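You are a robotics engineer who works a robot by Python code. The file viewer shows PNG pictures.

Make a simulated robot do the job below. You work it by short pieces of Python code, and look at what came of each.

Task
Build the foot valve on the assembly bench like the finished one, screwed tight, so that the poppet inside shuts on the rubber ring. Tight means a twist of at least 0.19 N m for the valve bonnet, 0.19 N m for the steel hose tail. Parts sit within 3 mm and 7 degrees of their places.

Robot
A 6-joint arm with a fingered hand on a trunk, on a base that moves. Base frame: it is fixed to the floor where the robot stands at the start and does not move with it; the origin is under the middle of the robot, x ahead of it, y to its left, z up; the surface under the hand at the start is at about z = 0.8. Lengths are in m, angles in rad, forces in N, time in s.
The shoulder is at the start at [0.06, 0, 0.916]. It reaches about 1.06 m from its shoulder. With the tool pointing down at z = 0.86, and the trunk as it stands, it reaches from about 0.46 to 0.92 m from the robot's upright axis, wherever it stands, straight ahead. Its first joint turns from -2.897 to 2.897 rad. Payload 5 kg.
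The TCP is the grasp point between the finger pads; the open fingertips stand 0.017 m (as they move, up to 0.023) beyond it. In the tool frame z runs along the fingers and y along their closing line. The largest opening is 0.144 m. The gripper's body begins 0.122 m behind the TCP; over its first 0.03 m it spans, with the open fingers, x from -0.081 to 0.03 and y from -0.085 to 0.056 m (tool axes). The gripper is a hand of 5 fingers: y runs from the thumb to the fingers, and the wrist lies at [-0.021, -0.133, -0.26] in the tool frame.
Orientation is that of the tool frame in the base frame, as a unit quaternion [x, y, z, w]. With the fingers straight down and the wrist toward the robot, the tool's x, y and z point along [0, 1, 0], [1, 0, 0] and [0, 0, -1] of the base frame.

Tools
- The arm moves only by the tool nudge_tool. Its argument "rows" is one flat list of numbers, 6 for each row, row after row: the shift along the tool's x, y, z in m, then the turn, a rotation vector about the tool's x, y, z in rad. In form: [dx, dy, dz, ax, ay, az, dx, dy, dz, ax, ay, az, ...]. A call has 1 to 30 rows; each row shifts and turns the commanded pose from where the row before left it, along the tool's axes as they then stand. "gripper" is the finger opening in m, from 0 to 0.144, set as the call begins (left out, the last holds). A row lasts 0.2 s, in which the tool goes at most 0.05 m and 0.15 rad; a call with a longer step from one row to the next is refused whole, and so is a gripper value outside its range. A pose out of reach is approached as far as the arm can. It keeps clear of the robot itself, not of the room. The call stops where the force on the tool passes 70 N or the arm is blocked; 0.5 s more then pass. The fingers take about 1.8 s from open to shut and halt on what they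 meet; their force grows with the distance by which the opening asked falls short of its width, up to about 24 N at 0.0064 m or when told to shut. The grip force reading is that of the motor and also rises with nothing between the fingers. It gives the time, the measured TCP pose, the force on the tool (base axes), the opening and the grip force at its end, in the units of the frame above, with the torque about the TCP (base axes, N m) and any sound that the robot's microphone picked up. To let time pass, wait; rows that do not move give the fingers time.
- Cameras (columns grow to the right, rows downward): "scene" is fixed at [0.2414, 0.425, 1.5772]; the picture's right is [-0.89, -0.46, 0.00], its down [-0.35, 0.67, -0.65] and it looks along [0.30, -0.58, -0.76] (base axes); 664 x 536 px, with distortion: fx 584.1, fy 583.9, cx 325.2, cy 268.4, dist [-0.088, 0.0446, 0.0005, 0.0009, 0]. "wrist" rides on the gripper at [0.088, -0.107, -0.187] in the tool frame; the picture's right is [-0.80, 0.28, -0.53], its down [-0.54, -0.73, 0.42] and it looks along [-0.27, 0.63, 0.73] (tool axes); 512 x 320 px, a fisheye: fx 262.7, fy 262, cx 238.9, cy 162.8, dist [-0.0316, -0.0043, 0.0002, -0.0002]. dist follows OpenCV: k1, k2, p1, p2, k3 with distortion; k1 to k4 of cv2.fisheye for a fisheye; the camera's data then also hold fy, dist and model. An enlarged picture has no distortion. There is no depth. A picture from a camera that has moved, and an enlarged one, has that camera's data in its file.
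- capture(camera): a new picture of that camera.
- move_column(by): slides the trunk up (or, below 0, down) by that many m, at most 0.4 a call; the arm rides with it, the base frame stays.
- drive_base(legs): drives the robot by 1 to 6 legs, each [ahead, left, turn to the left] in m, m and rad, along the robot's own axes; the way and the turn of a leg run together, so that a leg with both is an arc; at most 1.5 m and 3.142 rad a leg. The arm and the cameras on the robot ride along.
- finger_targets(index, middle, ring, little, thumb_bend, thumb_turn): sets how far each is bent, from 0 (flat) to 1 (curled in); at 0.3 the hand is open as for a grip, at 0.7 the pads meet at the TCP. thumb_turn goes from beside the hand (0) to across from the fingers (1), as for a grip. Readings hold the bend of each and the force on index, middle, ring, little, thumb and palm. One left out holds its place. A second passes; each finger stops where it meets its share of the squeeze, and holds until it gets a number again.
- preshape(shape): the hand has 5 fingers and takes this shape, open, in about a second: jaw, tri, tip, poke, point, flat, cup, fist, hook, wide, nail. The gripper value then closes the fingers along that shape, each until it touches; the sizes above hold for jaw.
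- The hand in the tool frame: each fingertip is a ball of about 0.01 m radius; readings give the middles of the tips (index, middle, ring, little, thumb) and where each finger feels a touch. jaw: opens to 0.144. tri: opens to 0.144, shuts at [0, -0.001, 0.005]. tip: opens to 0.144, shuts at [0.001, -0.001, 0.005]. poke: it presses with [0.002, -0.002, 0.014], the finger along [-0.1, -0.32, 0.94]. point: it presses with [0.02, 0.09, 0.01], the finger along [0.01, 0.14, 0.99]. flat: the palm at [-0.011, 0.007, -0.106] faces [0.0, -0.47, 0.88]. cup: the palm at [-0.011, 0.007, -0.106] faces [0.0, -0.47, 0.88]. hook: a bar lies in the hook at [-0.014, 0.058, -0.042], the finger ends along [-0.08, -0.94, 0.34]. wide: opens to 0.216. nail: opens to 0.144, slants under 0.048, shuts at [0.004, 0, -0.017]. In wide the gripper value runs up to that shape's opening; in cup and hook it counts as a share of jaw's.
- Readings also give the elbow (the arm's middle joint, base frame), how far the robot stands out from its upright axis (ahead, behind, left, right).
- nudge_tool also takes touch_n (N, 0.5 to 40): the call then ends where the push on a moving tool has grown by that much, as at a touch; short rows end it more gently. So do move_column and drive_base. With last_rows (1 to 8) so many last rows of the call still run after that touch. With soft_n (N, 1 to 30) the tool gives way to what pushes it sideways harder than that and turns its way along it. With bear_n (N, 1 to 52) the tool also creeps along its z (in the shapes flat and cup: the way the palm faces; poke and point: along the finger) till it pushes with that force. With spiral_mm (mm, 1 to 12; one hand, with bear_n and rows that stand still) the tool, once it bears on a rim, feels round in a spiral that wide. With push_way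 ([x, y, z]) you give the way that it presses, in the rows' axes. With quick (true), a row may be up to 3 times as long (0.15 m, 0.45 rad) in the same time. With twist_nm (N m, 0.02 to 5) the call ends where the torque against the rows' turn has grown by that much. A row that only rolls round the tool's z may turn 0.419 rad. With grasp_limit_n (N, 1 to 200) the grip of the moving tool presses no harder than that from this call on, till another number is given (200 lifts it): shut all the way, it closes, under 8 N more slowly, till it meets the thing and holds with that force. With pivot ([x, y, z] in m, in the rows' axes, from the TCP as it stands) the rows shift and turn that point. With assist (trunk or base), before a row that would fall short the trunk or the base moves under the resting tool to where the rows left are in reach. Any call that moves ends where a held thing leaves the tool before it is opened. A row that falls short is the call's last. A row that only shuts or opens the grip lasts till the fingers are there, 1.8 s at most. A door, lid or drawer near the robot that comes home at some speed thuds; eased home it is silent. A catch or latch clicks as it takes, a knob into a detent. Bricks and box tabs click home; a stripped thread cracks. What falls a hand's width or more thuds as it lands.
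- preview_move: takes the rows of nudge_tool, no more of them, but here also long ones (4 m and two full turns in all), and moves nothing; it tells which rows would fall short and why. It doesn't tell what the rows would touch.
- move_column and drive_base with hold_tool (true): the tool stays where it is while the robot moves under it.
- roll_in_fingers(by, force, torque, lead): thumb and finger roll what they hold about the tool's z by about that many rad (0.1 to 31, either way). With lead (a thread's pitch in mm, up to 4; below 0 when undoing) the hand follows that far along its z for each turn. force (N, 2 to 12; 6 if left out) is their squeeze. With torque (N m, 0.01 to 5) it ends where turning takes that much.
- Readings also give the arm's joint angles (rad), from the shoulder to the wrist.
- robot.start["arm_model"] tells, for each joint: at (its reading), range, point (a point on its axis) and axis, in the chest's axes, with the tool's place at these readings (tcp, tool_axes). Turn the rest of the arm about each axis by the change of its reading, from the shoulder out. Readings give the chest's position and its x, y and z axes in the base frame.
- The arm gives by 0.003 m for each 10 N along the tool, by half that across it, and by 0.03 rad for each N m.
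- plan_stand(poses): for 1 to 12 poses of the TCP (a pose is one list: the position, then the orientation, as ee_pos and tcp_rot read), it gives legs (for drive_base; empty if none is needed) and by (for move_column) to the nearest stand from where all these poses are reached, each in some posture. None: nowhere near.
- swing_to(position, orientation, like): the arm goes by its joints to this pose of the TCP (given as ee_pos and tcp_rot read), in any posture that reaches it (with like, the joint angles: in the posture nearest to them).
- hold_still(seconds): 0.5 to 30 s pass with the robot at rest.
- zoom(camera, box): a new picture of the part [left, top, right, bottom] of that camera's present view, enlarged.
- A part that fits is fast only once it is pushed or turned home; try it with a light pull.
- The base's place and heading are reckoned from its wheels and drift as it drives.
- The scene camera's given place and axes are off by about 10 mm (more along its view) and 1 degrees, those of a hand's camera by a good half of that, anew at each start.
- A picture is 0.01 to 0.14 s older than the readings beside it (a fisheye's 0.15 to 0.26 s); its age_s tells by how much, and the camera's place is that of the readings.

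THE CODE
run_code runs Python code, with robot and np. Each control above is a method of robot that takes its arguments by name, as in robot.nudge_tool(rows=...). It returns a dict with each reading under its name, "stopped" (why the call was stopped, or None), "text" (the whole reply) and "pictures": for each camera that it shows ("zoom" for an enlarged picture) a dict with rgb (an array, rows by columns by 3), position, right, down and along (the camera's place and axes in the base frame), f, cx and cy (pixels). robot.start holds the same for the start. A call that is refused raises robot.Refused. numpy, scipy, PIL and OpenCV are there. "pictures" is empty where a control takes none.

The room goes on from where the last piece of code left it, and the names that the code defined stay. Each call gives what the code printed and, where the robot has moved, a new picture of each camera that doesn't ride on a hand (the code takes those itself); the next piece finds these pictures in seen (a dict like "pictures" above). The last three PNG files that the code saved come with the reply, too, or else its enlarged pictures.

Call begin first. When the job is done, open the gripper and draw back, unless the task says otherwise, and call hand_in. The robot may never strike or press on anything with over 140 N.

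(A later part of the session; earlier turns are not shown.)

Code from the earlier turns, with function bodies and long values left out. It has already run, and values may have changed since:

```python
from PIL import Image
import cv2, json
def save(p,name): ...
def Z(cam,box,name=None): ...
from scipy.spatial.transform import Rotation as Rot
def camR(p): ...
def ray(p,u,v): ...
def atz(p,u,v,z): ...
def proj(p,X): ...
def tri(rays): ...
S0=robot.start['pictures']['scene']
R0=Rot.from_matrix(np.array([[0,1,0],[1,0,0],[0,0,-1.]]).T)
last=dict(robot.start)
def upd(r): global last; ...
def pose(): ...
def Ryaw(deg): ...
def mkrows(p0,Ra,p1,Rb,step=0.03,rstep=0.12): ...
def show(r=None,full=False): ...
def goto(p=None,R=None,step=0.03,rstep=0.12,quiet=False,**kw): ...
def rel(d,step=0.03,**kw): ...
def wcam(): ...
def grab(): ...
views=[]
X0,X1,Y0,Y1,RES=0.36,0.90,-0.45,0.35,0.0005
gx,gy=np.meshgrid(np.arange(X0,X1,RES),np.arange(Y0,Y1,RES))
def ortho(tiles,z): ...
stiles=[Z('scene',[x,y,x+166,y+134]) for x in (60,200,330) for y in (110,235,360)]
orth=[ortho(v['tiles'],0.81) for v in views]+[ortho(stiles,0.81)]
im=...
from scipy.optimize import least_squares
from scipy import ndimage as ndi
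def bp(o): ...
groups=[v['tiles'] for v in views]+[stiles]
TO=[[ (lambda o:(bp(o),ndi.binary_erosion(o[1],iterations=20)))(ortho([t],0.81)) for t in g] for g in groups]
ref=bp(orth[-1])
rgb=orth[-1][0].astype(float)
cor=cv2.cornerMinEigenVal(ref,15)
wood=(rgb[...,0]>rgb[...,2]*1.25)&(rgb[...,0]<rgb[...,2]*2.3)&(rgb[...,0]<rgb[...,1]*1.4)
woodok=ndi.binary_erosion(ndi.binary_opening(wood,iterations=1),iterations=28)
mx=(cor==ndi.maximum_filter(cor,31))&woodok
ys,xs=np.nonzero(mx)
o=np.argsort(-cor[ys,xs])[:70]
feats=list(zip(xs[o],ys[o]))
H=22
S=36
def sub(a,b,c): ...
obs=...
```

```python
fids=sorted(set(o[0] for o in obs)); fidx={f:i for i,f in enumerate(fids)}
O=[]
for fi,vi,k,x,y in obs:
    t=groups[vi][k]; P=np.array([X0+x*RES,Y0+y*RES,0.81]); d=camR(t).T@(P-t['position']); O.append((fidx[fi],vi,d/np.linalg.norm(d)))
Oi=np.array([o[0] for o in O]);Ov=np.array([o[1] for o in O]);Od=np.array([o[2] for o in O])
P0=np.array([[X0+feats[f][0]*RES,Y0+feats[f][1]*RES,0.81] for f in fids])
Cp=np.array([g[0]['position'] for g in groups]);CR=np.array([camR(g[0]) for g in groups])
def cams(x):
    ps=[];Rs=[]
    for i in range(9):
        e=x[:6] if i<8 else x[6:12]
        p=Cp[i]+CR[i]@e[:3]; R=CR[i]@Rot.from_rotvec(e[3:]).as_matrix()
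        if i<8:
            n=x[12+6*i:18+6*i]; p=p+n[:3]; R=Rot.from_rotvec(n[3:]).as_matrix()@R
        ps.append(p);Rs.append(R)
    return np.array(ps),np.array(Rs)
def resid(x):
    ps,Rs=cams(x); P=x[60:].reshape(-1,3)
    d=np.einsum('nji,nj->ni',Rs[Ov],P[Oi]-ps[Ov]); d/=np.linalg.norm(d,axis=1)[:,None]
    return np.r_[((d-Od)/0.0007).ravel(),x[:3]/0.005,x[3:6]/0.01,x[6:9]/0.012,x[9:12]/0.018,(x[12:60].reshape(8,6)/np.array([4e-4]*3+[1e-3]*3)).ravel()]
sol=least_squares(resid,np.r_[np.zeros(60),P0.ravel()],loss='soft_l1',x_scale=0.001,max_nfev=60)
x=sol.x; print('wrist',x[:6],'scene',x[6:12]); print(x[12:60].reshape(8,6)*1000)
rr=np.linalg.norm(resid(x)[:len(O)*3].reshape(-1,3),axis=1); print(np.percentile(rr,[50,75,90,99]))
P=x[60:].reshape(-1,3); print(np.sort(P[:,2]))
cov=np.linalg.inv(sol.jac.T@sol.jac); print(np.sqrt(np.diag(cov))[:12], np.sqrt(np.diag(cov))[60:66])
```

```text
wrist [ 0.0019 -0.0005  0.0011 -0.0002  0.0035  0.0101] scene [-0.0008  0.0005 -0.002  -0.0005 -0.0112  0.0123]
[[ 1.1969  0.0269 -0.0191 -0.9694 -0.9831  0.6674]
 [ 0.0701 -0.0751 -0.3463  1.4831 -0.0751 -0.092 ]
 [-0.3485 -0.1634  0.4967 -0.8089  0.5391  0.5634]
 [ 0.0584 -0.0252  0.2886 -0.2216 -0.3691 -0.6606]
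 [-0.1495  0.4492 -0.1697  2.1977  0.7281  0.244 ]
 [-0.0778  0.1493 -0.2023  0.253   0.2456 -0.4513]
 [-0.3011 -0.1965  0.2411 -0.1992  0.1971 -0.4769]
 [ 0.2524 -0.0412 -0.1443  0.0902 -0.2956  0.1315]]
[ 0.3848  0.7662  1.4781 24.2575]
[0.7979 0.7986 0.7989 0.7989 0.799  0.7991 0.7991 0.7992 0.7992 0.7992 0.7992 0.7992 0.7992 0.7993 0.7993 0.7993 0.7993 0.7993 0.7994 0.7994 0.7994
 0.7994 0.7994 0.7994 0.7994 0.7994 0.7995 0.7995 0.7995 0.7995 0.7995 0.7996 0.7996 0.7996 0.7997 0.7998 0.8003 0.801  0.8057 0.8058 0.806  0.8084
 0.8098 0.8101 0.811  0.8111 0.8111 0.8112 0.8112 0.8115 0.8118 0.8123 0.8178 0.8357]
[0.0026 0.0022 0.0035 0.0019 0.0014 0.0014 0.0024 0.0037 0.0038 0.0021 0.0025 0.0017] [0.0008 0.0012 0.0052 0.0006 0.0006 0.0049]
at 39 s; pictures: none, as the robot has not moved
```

```python
EW=x[:6].copy(); ES=x[6:12].copy()
def fix(p):
    if p.get('fixed'): return p
    e=ES if np.linalg.norm(np.array(p['position'])-S0['position'])<0.01 else EW
    R=camR(p); q=dict(p); q['position']=p['position']+R@e[:3]; R2=R@Rot.from_rotvec(e[3:]).as_matrix()
    q['right'],q['down'],q['along']=R2.T; q['fixed']=True; return q
def look(cam,X,half=0.04,name=None):
    """zoom on the point X with half-size half (m)"""
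    if cam=='scene': full=fix(S0); Wd,Hd=664,536
    else: full=fix(robot.capture(camera='wrist')['pictures']['wrist']); Wd,Hd=512,320
    u,v=proj(full,X)[0]; d=np.linalg.norm(np.array(X)-full['position'])
    h=max(half/d*full['f'],20)
    box=[int(max(0,u-h)),int(max(0,v-h)),int(min(Wd,u+h)),int(min(Hd,v+h))]
    return fix(Z(cam,box,name))
def montage(ims,name,cols=2,size=None):
    ims=[i['rgb'] if isinstance(i,dict) else i for i in ims]
    h=max(i.shape[0] for i in ims); w=max(i.shape[1] for i in ims)
    rows=(len(ims)+cols-1)//cols; M=np.zeros((rows*h,cols*w,3),np.uint8)
    for k,i in enumerate(ims): M[k//cols*h:k//cols*h+i.shape[0],k%cols*w:k%cols*w+i.shape[1]]=i
    Image.fromarray(M).save(name)
B=np.array([0.505,0.145,0.87])
sB=look('scene',B,0.04)
sRing=look('scene',[0.655,-0.2,0.815],0.04); sPop=look('scene',[0.53,-0.185,0.84],0.04); sTail=look('scene',[0.645,-0.11,0.84],0.05); sBon=look('scene',[0.572,-0.28,0.83],0.05); sFin=look('scene',[0.65,-0.3,0.88],0.09)
goto([0.5,-0.05,1.1],R0)
bv=[]
for pos,yaw in (([0.52,0.12,0.95],0),([0.53,0.15,0.95],60),([0.50,0.12,0.95],-40)):
    goto(pos,Ryaw(yaw)); upd(robot.hold_still(seconds=0.5)); bv.append(look('wrist',B,0.04))
montage([sB]+bv,'a.png')
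montage([sRing,sPop,sTail,sBon],'b.png')
```

```text
t42.8 pos [ 0.4993 -0.0492  1.1003] rot [ 0.3  0.2 -0.2] F [0.0, 0.4, 0.0] T [-0.02, 0.01, -0.01] w 0.0603 gf 0.0 ff [0.0, 0.0, 0.1, 0.0, 0.0, 0.0]  
t44.9 pos [0.5187 0.1159 0.948 ] rot [-0.2 -0.2  0.2] F [-0.3, 0.1, 0.9] T [0.02, 0.03, 0.01] w 0.0603 gf 0.0 ff [0.0, 0.0, 0.0, 0.0, 0.1, 0.1]  
t47.8 pos [0.5313 0.1531 0.9517] rot [-0.2  0.  59.9] F [0.3, 0.5, -0.7] T [0.02, -0.02, -0.03] w 0.0603 gf 0.1 ff [0.0, 0.1, 0.0, 0.0, 0.1, 0.0]  
t51.7 pos [0.503  0.1209 0.9519] rot [  0.2  -0.3 -39.9] F [-0.5, -0.7, -0.8] T [-0.01, 0.01, -0.01] w 0.0603 gf 0.1 ff [0.0, 0.0, 0.1, 0.0, 0.0, 0.0]
at 52 s; pictures: scene, a.png, b.png
```

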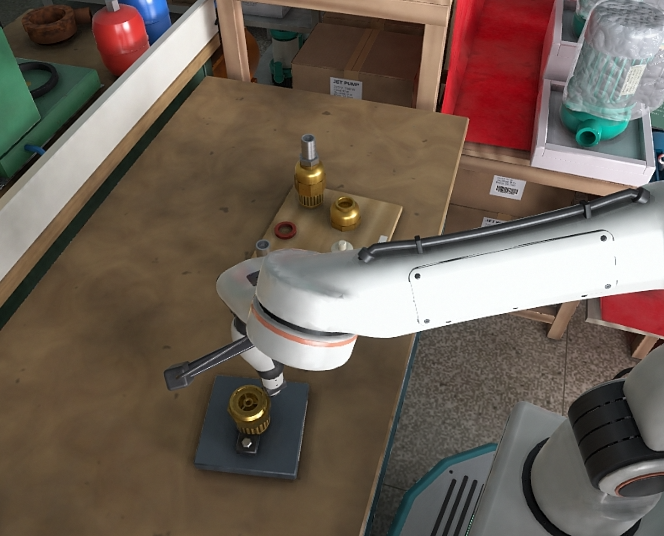

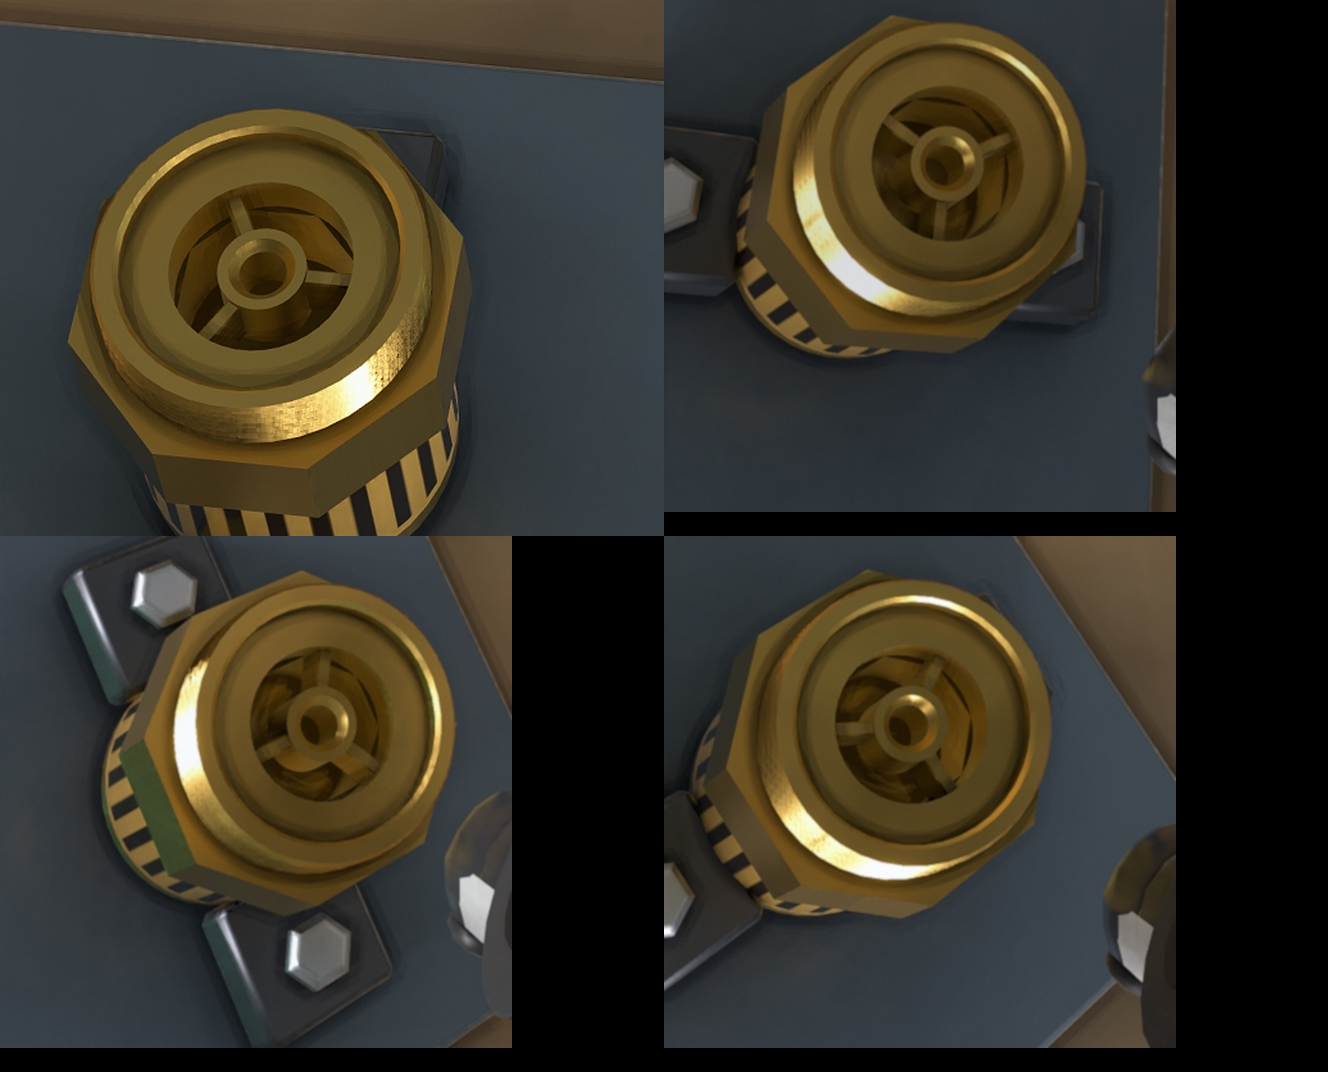

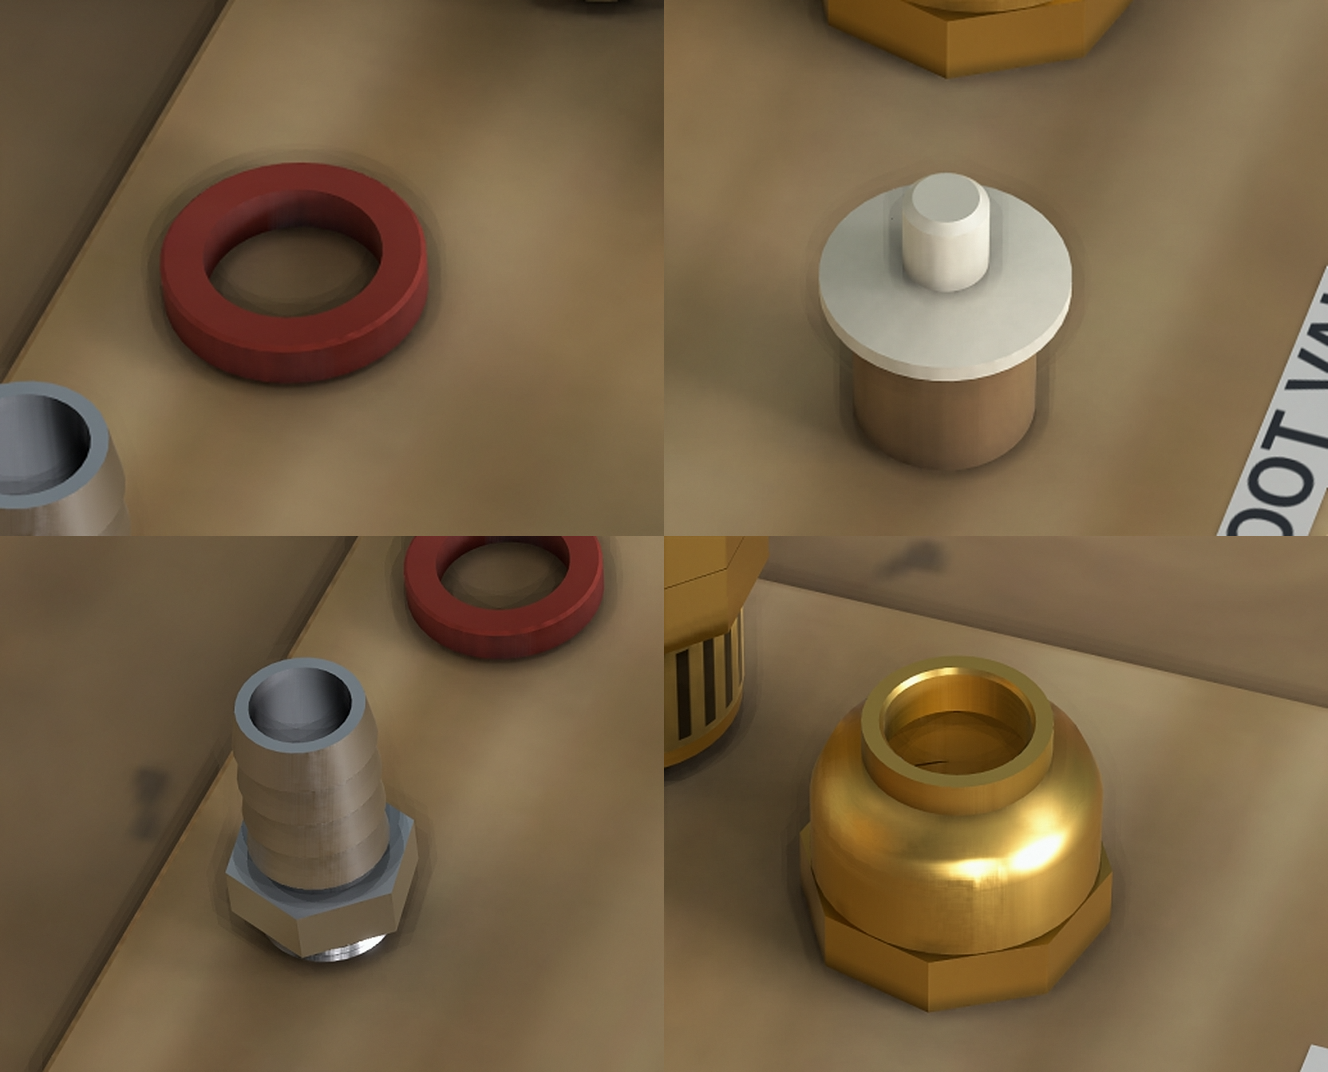

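```python
G,e=tri([ray(sB,262,269),ray(bv[0],283.5,163.5),ray(bv[1],321.5,186),ray(bv[2],247,188)]); print(G,e)
print(tri([ray(bv[0],283.5,163.5),ray(bv[1],321.5,186),ray(bv[2],247,188)]))
def circ(c,r,n=72,ax=None):
    a=np.linspace(0,2*np.pi,n,endpoint=False)
    P=np.c_[r*np.cos(a),r*np.sin(a),0*a]
    if ax is not None: P=ax.apply(P)
    return np.array(c)+P
def over(p,circles,scale=1.0):
    im=cv2.resize(p['rgb'],None,fx=scale,fy=scale,interpolation=cv2.INTER_CUBIC).copy()
    cols=[(0,255,0),(0,255,255),(255,0,255),(255,255,255),(80,80,255),(255,255,0)]
    for k,cr in enumerate(circles):
        for u,v in proj(p,circ(cr[0],cr[1],48,cr[2] if len(cr)>2 else None)):
            cv2.circle(im,(int(round(((u+.5)*scale-.5)*16)),int(round(((v+.5)*scale-.5)*16))),16,cols[k%6],-1,cv2.LINE_AA,4)
    return im
def fitcirc(ps,c,r,free=(0,1,2,3),it=3,win=4,arc=None,verbose=False):
    x=np.r_[c,r].astype(float); free=list(free)
    Gs=[cv2.GaussianBlur(p['rgb'].astype(np.float32),(0,0),1.0) for p in ps]
    for _ in range(it):
        data=[]
        for p,g in zip(ps,Gs):
            uv=proj(p,circ(x[:3],x[3],120)); t=np.roll(uv,-1,0)-np.roll(uv,1,0); n=np.c_[t[:,1],-t[:,0]]; n/=np.linalg.norm(n,axis=1)[:,None]
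            s=np.arange(-win,win+.01,0.25); Q=uv[:,None]+n[:,None]*s[None,:,None]
            V=np.stack([ndi.map_coordinates(g[...,k],[Q[...,1],Q[...,0]],order=1,mode='nearest') for k in range(3)],-1)
            D=np.linalg.norm(V[:,4:]-V[:,:-4],axis=2); j=D.argmax(1); w=np.minimum(D.max(1)/8,1)*(j>0)*(j<D.shape[1]-1)
            data.append((p,uv+n*s[j+2][:,None],n,w))
        def f(y):
            xx=x.copy(); xx[free]=y
            return np.concatenate([((proj(p,circ(xx[:3],xx[3],120))-q)*n).sum(1)*w for p,q,n,w in data])
        s_=least_squares(f,x[free],loss='cauchy',f_scale=0.7,x_scale=1e-4); x[free]=s_.x
    if verbose: print(x,'med',np.median(np.abs(s_.fun)))
    return x
for p in [sB]+bv:
    g=fitcirc([p],G,0.006,free=(0,1,3),verbose=True)
    h=fitcirc([p],G+[0,0,0.0],0.0127,free=(0,1,3),verbose=True,win=6)
montage([over(p,[(G,0.006),(G,0.0127),(G+[0,0,0.004],0.0207),(G+[0,0,0.004],0.0235),(G,0.02)]) for p in [sB]+bv],'a.png')
```

```text
[0.5128 0.1518 0.8765] [0.000500053776499848, 0.0013138695933697796, 0.001596268355660094, 0.0006925366201665316]
(array([0.5127, 0.1518, 0.8771]), [0.0011614633139043061, 0.0017154049139117315, 0.0005620860395593399])
[0.5126 0.1523 0.8765 0.0065] med 0.2252114607546401
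[0.513  0.1519 0.8765 0.0135] med 0.205788589196949
[0.5133 0.1511 0.8765 0.0059] med 0.7369785052818365
[0.5132 0.1521 0.8765 0.0122] med 1.1227428814347447
[0.5125 0.1519 0.8765 0.0053] med 0.515053719347413
[0.5115 0.1521 0.8765 0.0135] med 0.29708868327378235
[0.5127 0.1517 0.8765 0.0058] med 0.5261909947363304
[0.5135 0.1509 0.8765 0.0136] med 0.23598581578239827
at 52 s; pictures: a.png
```

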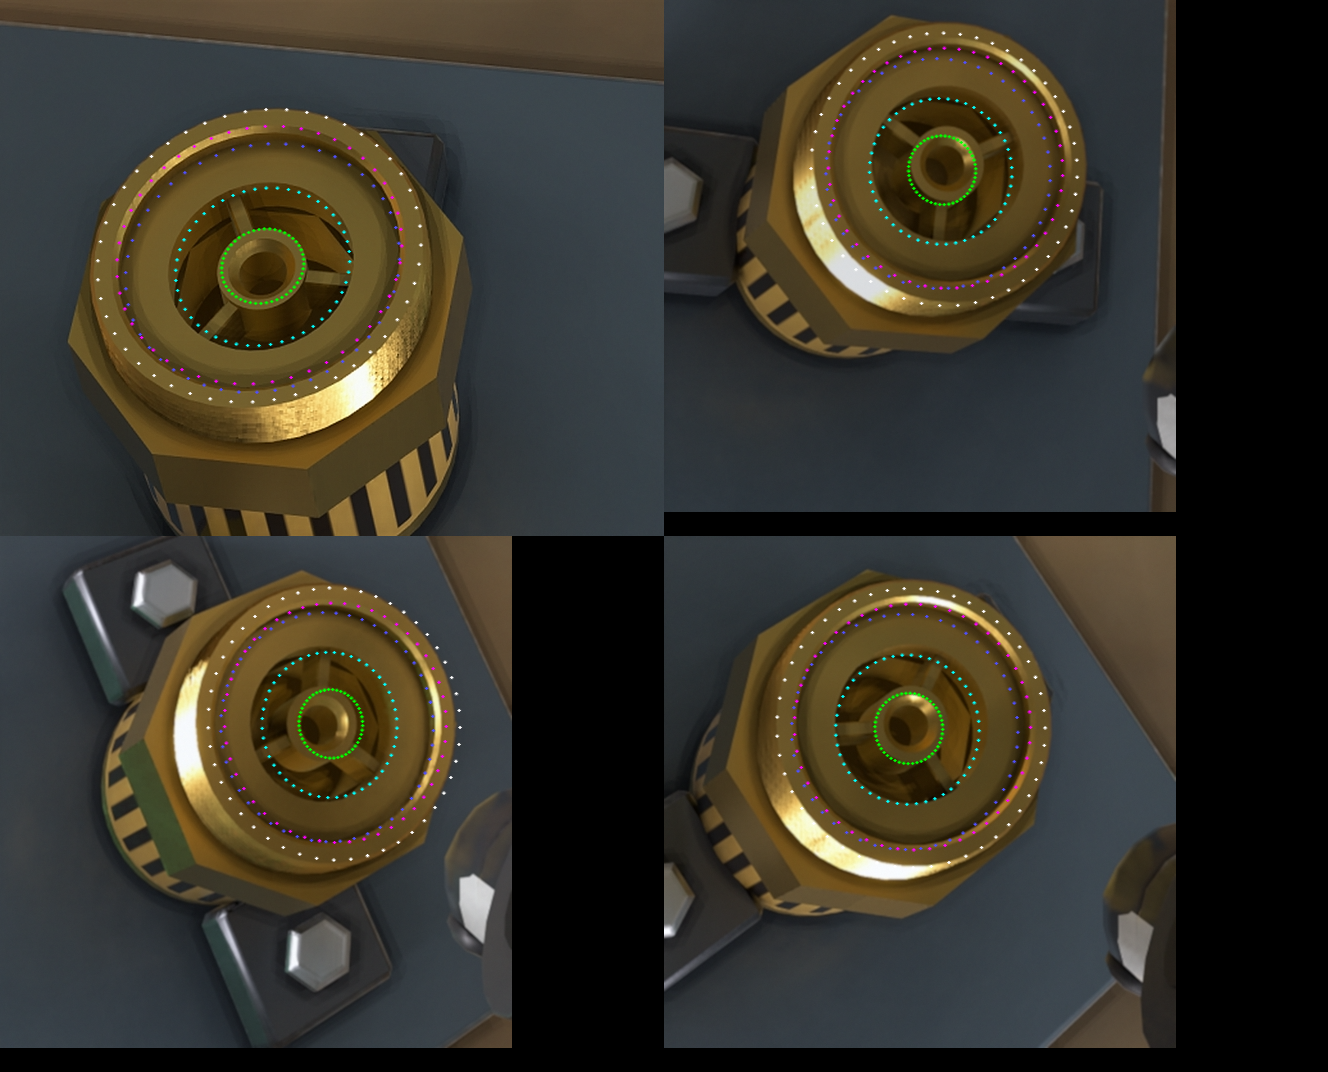

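```python
goto([0.52,0.08,1.02],R0)
pv={}
tg=dict(ring=[0.657,-0.2,0.815],pop=[0.535,-0.175,0.845],tail=[0.648,-0.105,0.85],bon=[0.575,-0.272,0.84])
for pos,yaw in (([0.60,-0.22,1.02],-10),([0.66,-0.19,1.01],-45)):
    goto(pos,Ryaw(yaw)); upd(robot.hold_still(seconds=0.5))
    for k,X in tg.items(): pv.setdefault(k,[]).append(look('wrist',X,0.045))
montage([pv[k][i] for i in (0,1) for k in tg],'a.png',cols=4)
```

```text
t53.9 pos [0.5189 0.0794 1.0181] rot [0.  0.3 0.2] F [0.2, 0.4, -0.4] T [-0.03, -0.02, -0.01] w 0.0604 gf 0.1 ff [0.0, 0.0, 0.0, 0.0, 0.0, 0.0]  
t57.1 pos [ 0.5975 -0.2222  1.0199] rot [  0.1   0.1 -10.1] F [-0.8, -0.1, 0.3] T [0.01, -0.05, 0.03] w 0.0604 gf 0.0 ff [0.1, 0.1, 0.1, 0.1, 0.1, 0.0]  
t59.5 pos [ 0.6616 -0.1878  1.0123] rot [ -0.1  -0.6 -45. ] F [1.0, 0.0, 0.0] T [-0.05, -0.04, 0.01] w 0.0604 gf 0.0 ff [0.1, 0.0, 0.1, 0.1, 0.0, 0.0]
at 60 s; pictures: scene
```

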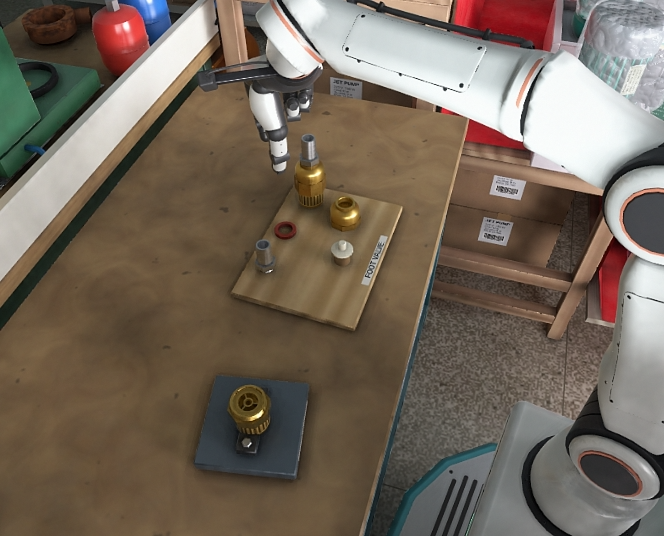

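```python
montage([pv[k][0] for k in tg],'a.png',cols=2)
montage([pv[k][1] for k in tg],'b.png',cols=2)
```

```text
at 60 s; pictures: a.png, b.png
```

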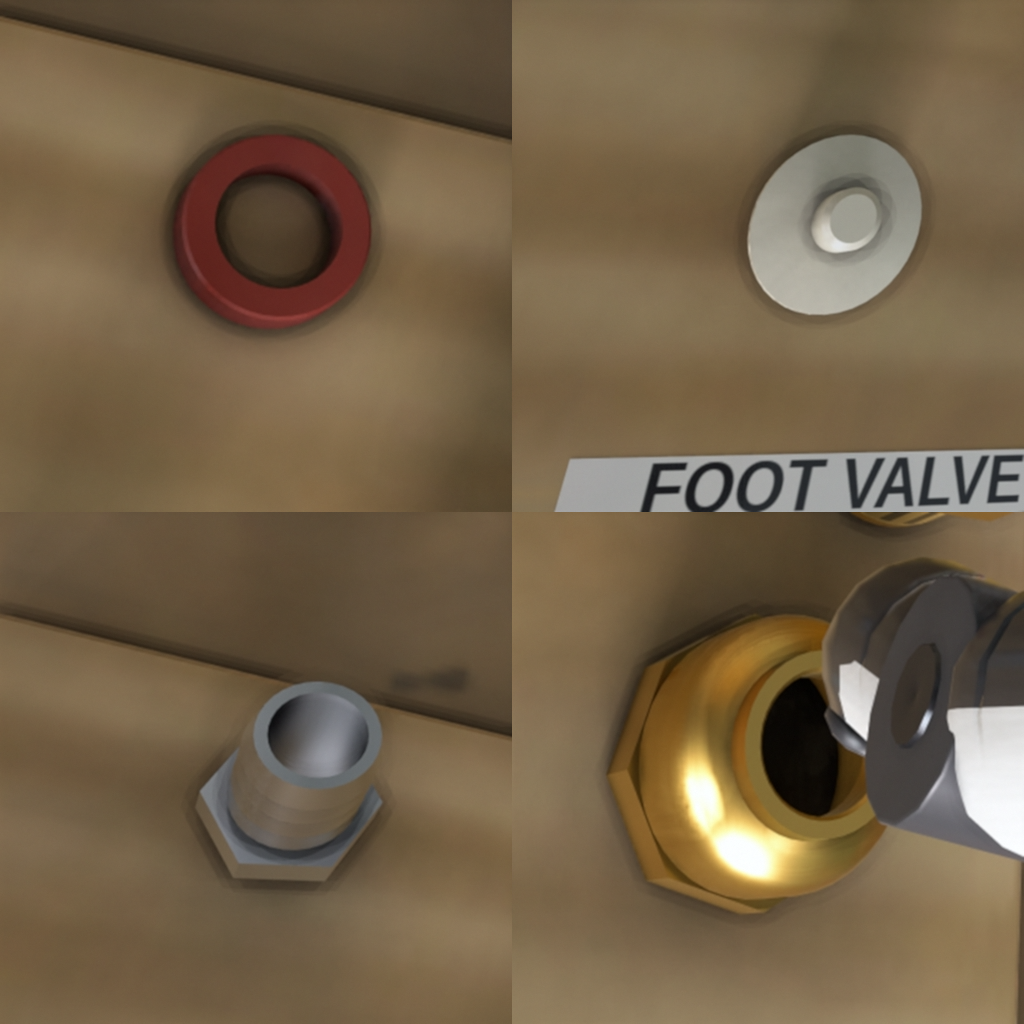

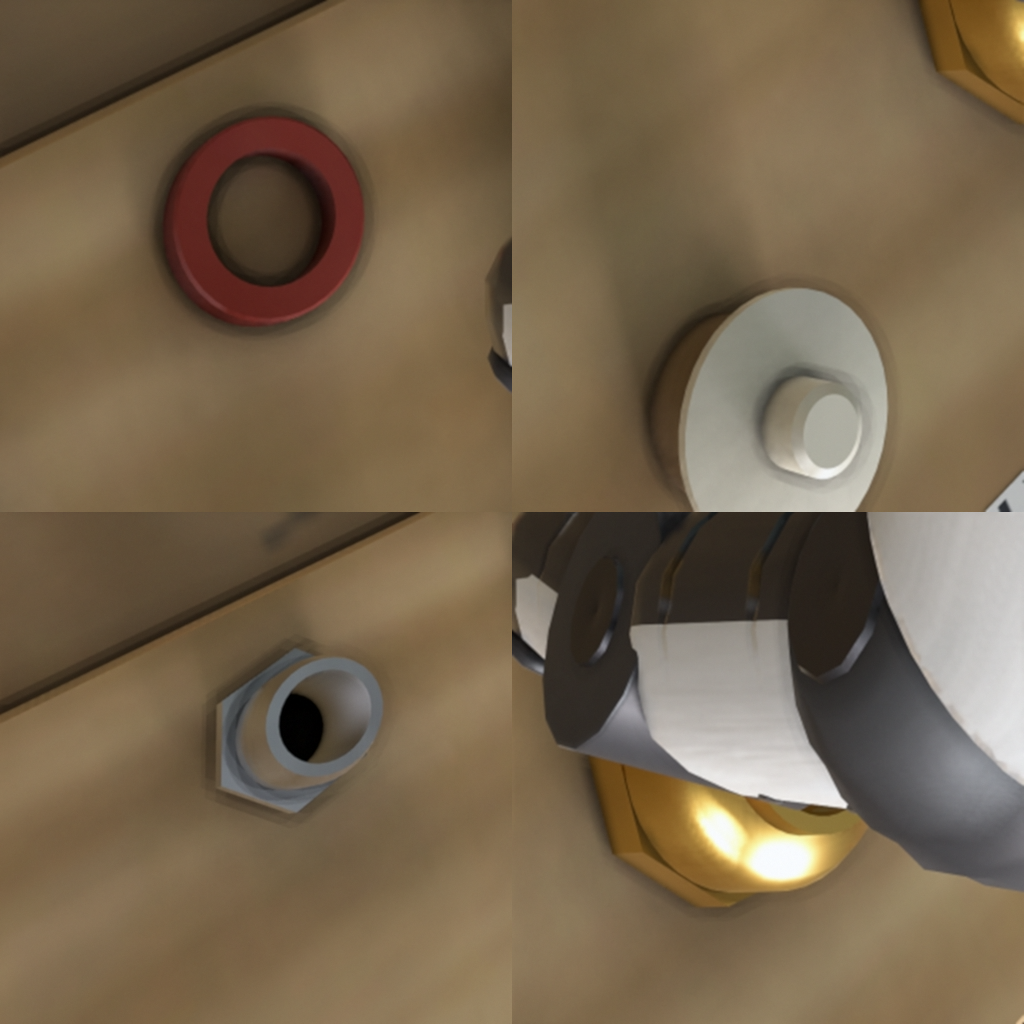

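```python
RG,e=tri([ray(sRing,294,253),ray(pv['ring'][0],279,226),ray(pv['ring'][1],272,218)]); print('ring top',RG,e)
PK,e=tri([ray(sPop,945.5-664,197),ray(pv['pop'][0],853-512,217),ray(pv['pop'][1],832-512,431)]); print('pop knob',PK,e)
PD,e=tri([ray(sPop,945.5-664,273),ray(pv['pop'][0],835-512,224)]); print('pop disc',PD,e)
TT,e=tri([ray(sTail,300,705-536),ray(pv['tail'][0],317,734-512),ray(pv['tail'][1],324,716-512)]); print('tail top',TT,e)
BT,e=tri([ray(sBon,957-664,721-536),ray(pv['bon'][0],822-512,744-512)]); print('bonnet top',BT,e)
fitcirc([sRing],RG,0.0127,free=(0,1,3),verbose=True)
fitcirc([sPop],PD,0.0185,free=(0,1,3),verbose=True)
fitcirc([sTail],TT,0.012,free=(0,1,3),verbose=True)
fitcirc([sBon],BT,0.018,free=(0,1,3),verbose=True)
def zz(P,z): return np.array([P[0],P[1],z])
montage([over(sRing,[(RG,0.013),(RG,0.0195),(zz(RG,0.811),0.0195)]),
 over(sPop,[(PK,0.005),(zz(PK,PD[2]),0.0185),(zz(PK,PD[2]),0.0063),(zz(PK,0.811),0.0135),(zz(PK,PD[2]-0.003),0.0185)]),
 over(sTail,[(TT,0.012),(zz(TT,0.811),0.0125),(zz(TT,0.821),0.018),(zz(TT,0.831),0.018)]),
 over(sBon,[(BT,0.018),(BT,0.0135),(zz(BT,0.811),0.030),(zz(BT,0.823),0.030),(zz(BT,0.84),0.027)])],'a.png')
save(sFin,'b.png')
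```

```text
ring top [ 0.6613 -0.1991  0.8176] [0.0008032719755246048, 0.0007306515888862025, 0.00013665913814027563]
pop knob [ 0.538  -0.1829  0.856 ] [0.0007380052656580009, 0.000728724916968259, 0.00036351962880683253]
pop disc [ 0.5372 -0.1819  0.8406] [0.000910430702265289, 0.0009104307022652397]
tail top [ 0.6486 -0.1086  0.8681] [0.0005944090269748711, 0.0006432238256106303, 6.348439124468459e-05]
bonnet top [ 0.5757 -0.2718  0.8578] [0.0009822720014268458, 0.000982272001427008]
[ 0.6623 -0.199   0.8176  0.0134] med 0.10633218994105192
[ 0.5381 -0.1814  0.8406  0.019 ] med 0.13483386673259407
[ 0.6494 -0.1088  0.8681  0.012 ] med 0.22247293517570302
[ 0.5766 -0.2714  0.8578  0.0175] med 0.19398966430680603
at 60 s; pictures: a.png, b.png
```

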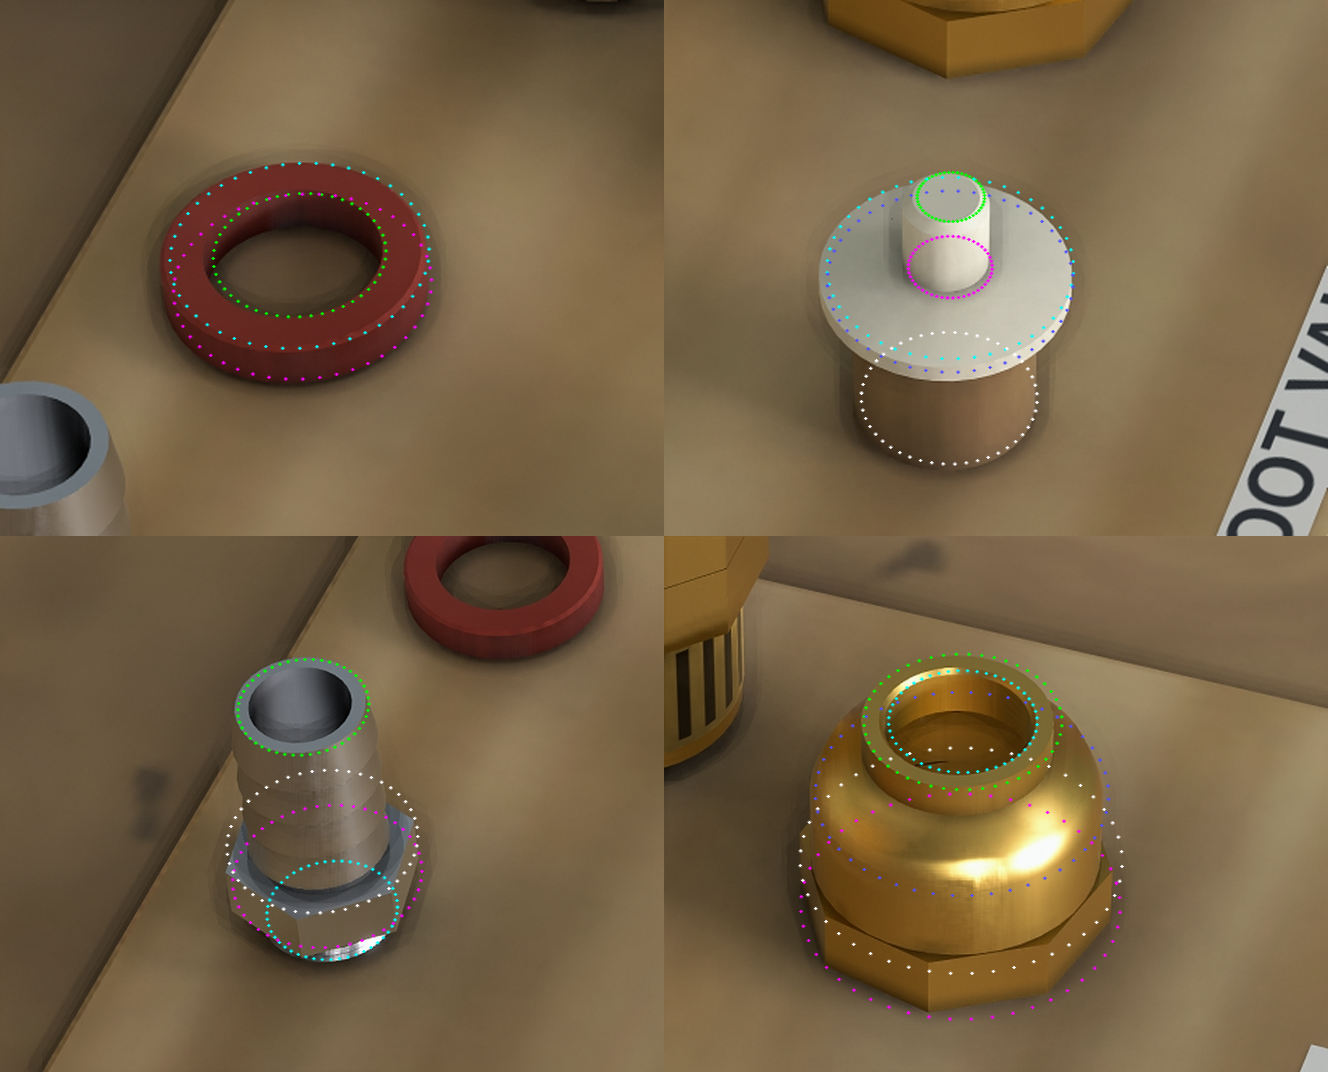

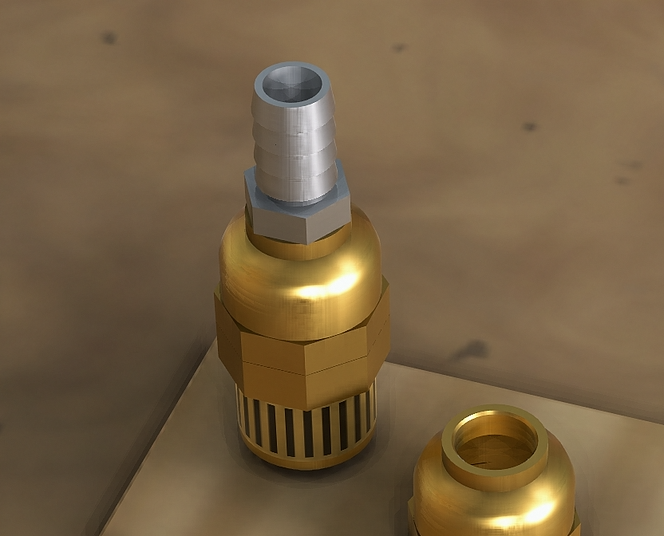

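```python
goto([0.60,-0.05,1.06],R0)
def prev(poses):
    p0,Ra=pose(); rows=[]
    for p,R in poses:
        rows+=mkrows(p0,Ra,np.array(p,float),R,step=1,rstep=0.6); p0,Ra=np.array(p,float),R
    return robot.preview_move(rows=rows)['text']
for yaw in (-150,-135,-120,-105,-90,60,75,90,105,120,135):
    print(yaw,prev([([0.66,-0.2,1.05],Ryaw(yaw)),([0.6615,-0.199,0.826],Ryaw(yaw))]).split('fingertips')[0][:330])
FN,e=tri([ray(sFin,292,84),ray(fix(views[1]['w']),733,179) if False else ray(fix(views[1]['w']),733-512,179)]); print(FN,e)
```

```text
t62.3 pos [ 0.6022 -0.0514  1.0606] rot [0.1 0.1 0.2] F [-0.3, -0.2, 0.5] T [0.01, 0.0, 0.01] w 0.0604 gf 0.1 ff [0.0, 0.0, 0.0, 0.1, 0.0, 0.0]  
-150 would fall short: row 5, 6 (row 5: joint 5 at its end (1 is at the shoulder); short by 0.031 m and 0.506 rad; another posture of the arm reaches the last pose; with assist the robot looks for a place from which the rows are in reach)

-135 would fall short: row 4, 5 (row 4: joint 5 at its end (1 is at the shoulder); short by 0.017 m and 0.227 rad; another posture of the arm reaches the last pose; with assist the robot looks for a place from which the rows are in reach)

-120 every row is in reach

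-105 every row is in reach

-90 every row is in reach

60 every row is in reach

75 would fall short: row 3 (row 3: joint 5 at its end (1 is at the shoulder); short by 0.006 m and 0.052 rad; another posture of the arm reaches the last pose; with assist the robot looks for a place from which the rows are in reach)

90 would fall short: row 3, 4 (row 3: joint 5 at its end (1 is at the shoulder); short by 0.023 m and 0.209 rad; another posture of the arm reaches the last pose; with assist the robot looks for a place from which the rows are in reach)

105 would fall short: row 4, 5 (row 4: joint 5 at its end (1 is at the shoulder); short by 0.037 m and 0.419 rad; another posture of the arm reaches the last pose; with assist the robot looks for a place from which the rows are in reach)

120 would fall short: row 3, 4, 5 (row 3: joint 5 at its end (1 is at the shoulder); short by 0.009 m and 0.105 rad; the last pose is in reach with the trunk moved by 0.05 m; with assist the robot looks for a place from which the rows are in reach)

135 would fall short: row 3, 4, 5 (row 3: joint 5 at its end (1 is at the shoulder); short by 0.018 m and 0.262 rad; the last pose is in reach with the trunk moved by 0.1 m; with assist the robot looks for a place from which the rows are in reach)

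[ 0.6576 -0.2887  0.9625] [0.0005304544150379323, 0.0005304544150380435]
at 62 s; pictures: scene
```

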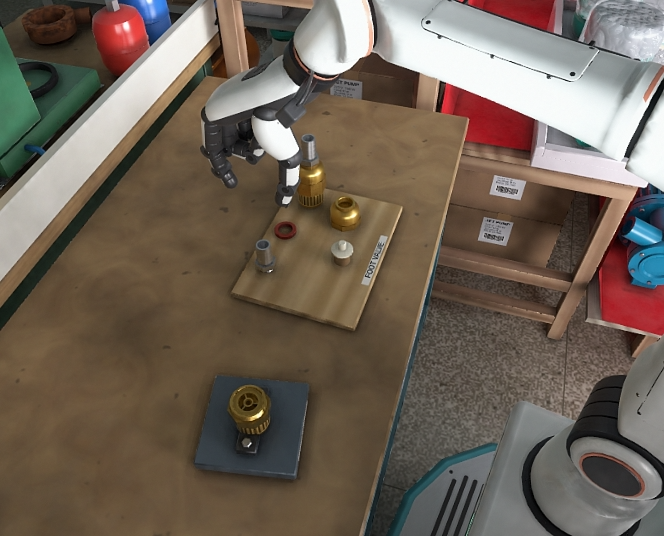

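```python
def tips():
    p,R=pose(); t=np.array(last['fingertips']); return p+R.apply(t[0]),p+R.apply(t[4])
def grip(g,**kw):
    return upd(robot.nudge_tool(rows=[0]*6,gripper=g,**kw))
def still(s=0.5): return upd(robot.hold_still(seconds=s))
def gotoP(p,R=None,n=2,tol=0.0004,step=0.03,**kw):
    r=goto(p,R,quiet=True,step=step,**kw)
    for i in range(n):
        if r['stopped']: break
        p0,Ra=pose()
        if np.linalg.norm(p0-p)<tol and (R is None or (Ra.inv()*R).magnitude()<0.004): break
        r=goto(p,R,quiet=True,step=step,**kw)
    show(r); return r
grip(0.05); print(last['fingertips'][0],last['fingertips'][4],last['grip_width'])
grip(0.04); print(last['fingertips'][0],last['fingertips'][4],last['grip_width'])
RL=Rot.from_euler('x',-25,degrees=True)*R0*Rot.from_euler('x',-2.6,degrees=True)
t=np.array(last['fingertips']); print(RL.apply(t[0]),RL.apply(t[4]))
print(prev([([0.54,-0.095,0.95],RL),([0.54,-0.095,0.82],RL),([0.66,-0.2,0.82],RL),([0.513,0.152,0.89],RL)]))
```

```text
[0.0003, 0.0325, 0.0048] [-0.0003, -0.0315, 0.0029] 0.0484
[0.0009, 0.0287, 0.0046] [0.0003, -0.0284, 0.0041] 0.0405
[ 0.0289 -0.0006 -0.0034] [-0.0282 -0.002  -0.005 ]
every row is in reach
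fingertips at the last pose, as now bent (base frame): [[0.541, 0.152, 0.885], [0.503, 0.17, 0.954], [0.498, 0.154, 0.975], [0.496, 0.143, 0.99], [0.483, 0.151, 0.884]]
at 64 s; pictures: scene
```

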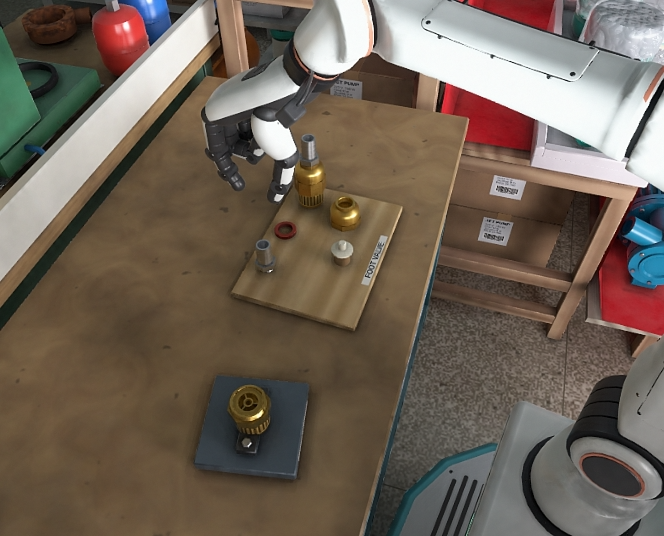

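```python
RL=Rot.from_euler('x',-25,degrees=True)*R0*Rot.from_euler('x',-1.0,degrees=True)
goto([0.54,-0.095,0.98],RL)
gotoP([0.54,-0.095,0.845],RL)
a=look('wrist',[0.54,-0.095,0.83],0.06); b=look('scene',[0.54,-0.095,0.83],0.08)
r=goto([0.54,-0.095,0.812],RL,step=0.002,touch_n=2); print(r['text']); print(tips())
c=look('wrist',[0.54,-0.095,0.82],0.06); d=look('scene',[0.54,-0.095,0.83],0.08)
montage([a,b,c,d],'a.png')
```

```text
t65.7 pos [ 0.5383 -0.0944  0.9774] rot [-24.8  -1.   -0.1] F [0.5, -0.4, 0.9] T [0.01, 0.03, 0.01] w 0.0413 gf 0.1 ff [0.0, 0.0, 0.0, 0.0, 0.0, 0.0]  
t68.4 pos [ 0.5396 -0.096   0.8441] rot [-25.1  -0.9   0.3] F [-0.1, 1.1, -0.7] T [-0.01, 0.04, -0.04] w 0.0413 gf 0.1 ff [0.0, 0.0, 0.0, 0.0, 0.0, 0.1]  
t70.7 pos [ 0.5384 -0.0931  0.8302] rot [-25.1  -0.9   0.3] F [-0.2, 0.7, 1.7] T [0.01, 0.03, -0.02] w 0.0401 gf 0.0 ff [0.1, 0.1, 0.1, 0.0, 1.5, 0.1] STOP stopped in row 9: the force on the tool changed by as much as was asked; the commanded pose now lies on the row's line, as far along as the tool got
clock: 70.7
ee_pos: [0.5384, -0.0931, 0.8302]
tcp_rot: [0.688, 0.692, -0.148, 0.159]
contact_force: [-0.2, 0.7, 1.7]
wrist_torque: [0.01, 0.03, -0.02]
grip_width: 0.0401
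gripper_force: 0.0
shape: tip
bend: [0.58, 0.93, 0.95, 0.96, 0.59, 1.0]
finger forces: [0.1, 0.1, 0.1, 0.0, 1.5, 0.1]
fingertips: [[0.0, 0.03, 0.005], [-0.0122, -0.0064, -0.0666], [-0.0349, -0.0095, -0.0793], [-0.052, -0.0121, -0.0874], [-0.0005, -0.0314, 0.0037]]
touch: [-, -, -, -, [0.0048, -0.0362, 0.0182]]
joint angles: [0.01, -0.168, 0.0, 2.334, -1.051, 0.489, 0.469]
elbow: [0.0402, -0.0002, 1.2728]
joints allow a turn about the tool's z of: [3.665, 0.0]
trunk travel left (down, up): [-0.325, 0.265]
robot x, y, heading: [-0.0003, -0.001, 0.0]
stands out: [0.605, 0.319, 0.319, 0.319]
chest position: [-0.0003, 0.0002, 0.9145]
chest axes: [[1.0, 0.0, -0.0004], [0.0, 1.0, -0.0004], [0.0004, 0.0004, 1.0]]
stopped in row 9: the force on the tool changed by as much as was asked; the commanded pose now lies on the row's line, as far along as the tool got
(array([ 0.5685, -0.095 ,  0.8261]), array([ 0.5071, -0.0954,  0.8266]))
at 71 s; pictures: scene, a.png
```

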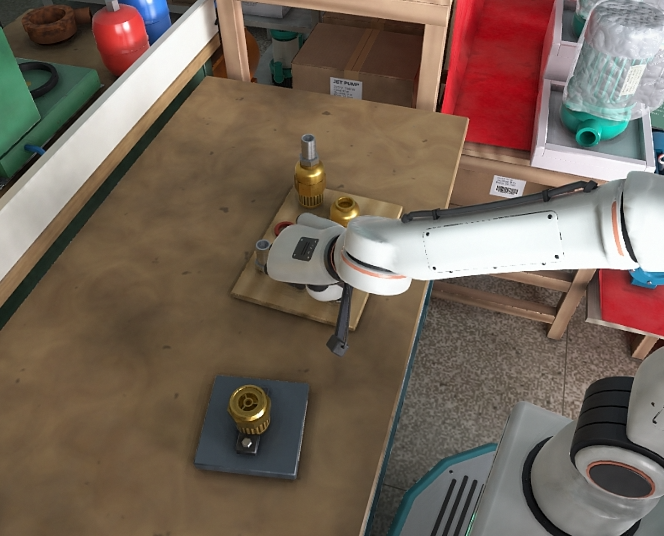

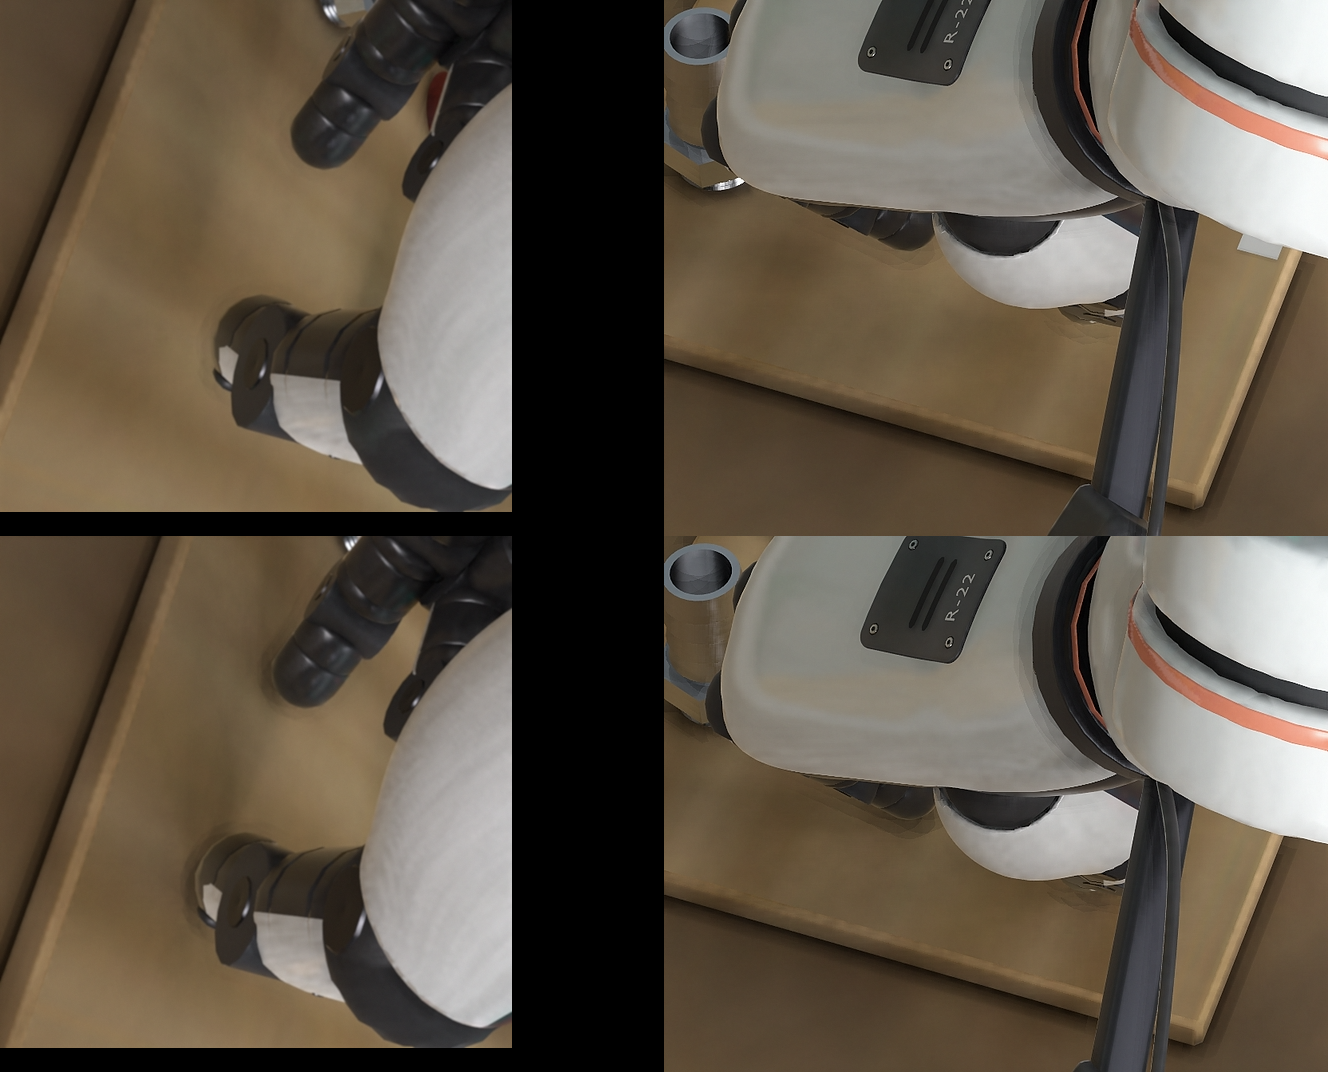

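```python
rel([0,0,0.05],step=0.015); goto([0.55,-0.02,1.02],R0)
# side view: tool x toward the scene camera
Pv=np.array([0.55,0.02,1.05]); xs=S0['position']-Pv; xs/=np.linalg.norm(xs)
zs=np.array([0,0,-1.]); zs-=zs@xs*xs; zs/=np.linalg.norm(zs); Rside=Rot.from_matrix(np.c_[xs,np.cross(zs,xs),zs])
print(prev([(Pv,Rside)]))
```

```text
t72.1 pos [ 0.5386 -0.0932  0.8775] rot [-25.2  -1.    0.3] F [0.9, 0.5, 0.3] T [0.04, 0.05, 0.01] w 0.0402 gf 0.1 ff [0.2, 0.1, 0.0, 0.0, 0.0, 0.0]  
t73.7 pos [ 0.5499 -0.0195  1.0226] rot [ 0.3  0.  -0.3] F [0.8, 0.2, -0.8] T [0.0, 0.0, 0.01] w 0.0402 gf 0.1 ff [0.1, 0.1, 0.0, 0.1, 0.0, 0.1]  
every row is in reach
fingertips at the last pose, as now bent (base frame): [[0.573, 0.04, 1.047], [0.581, -0.03, 1.088], [0.592, -0.052, 1.08], [0.602, -0.068, 1.074], [0.525, 0.002, 1.047]]
at 74 s; pictures: scene
```

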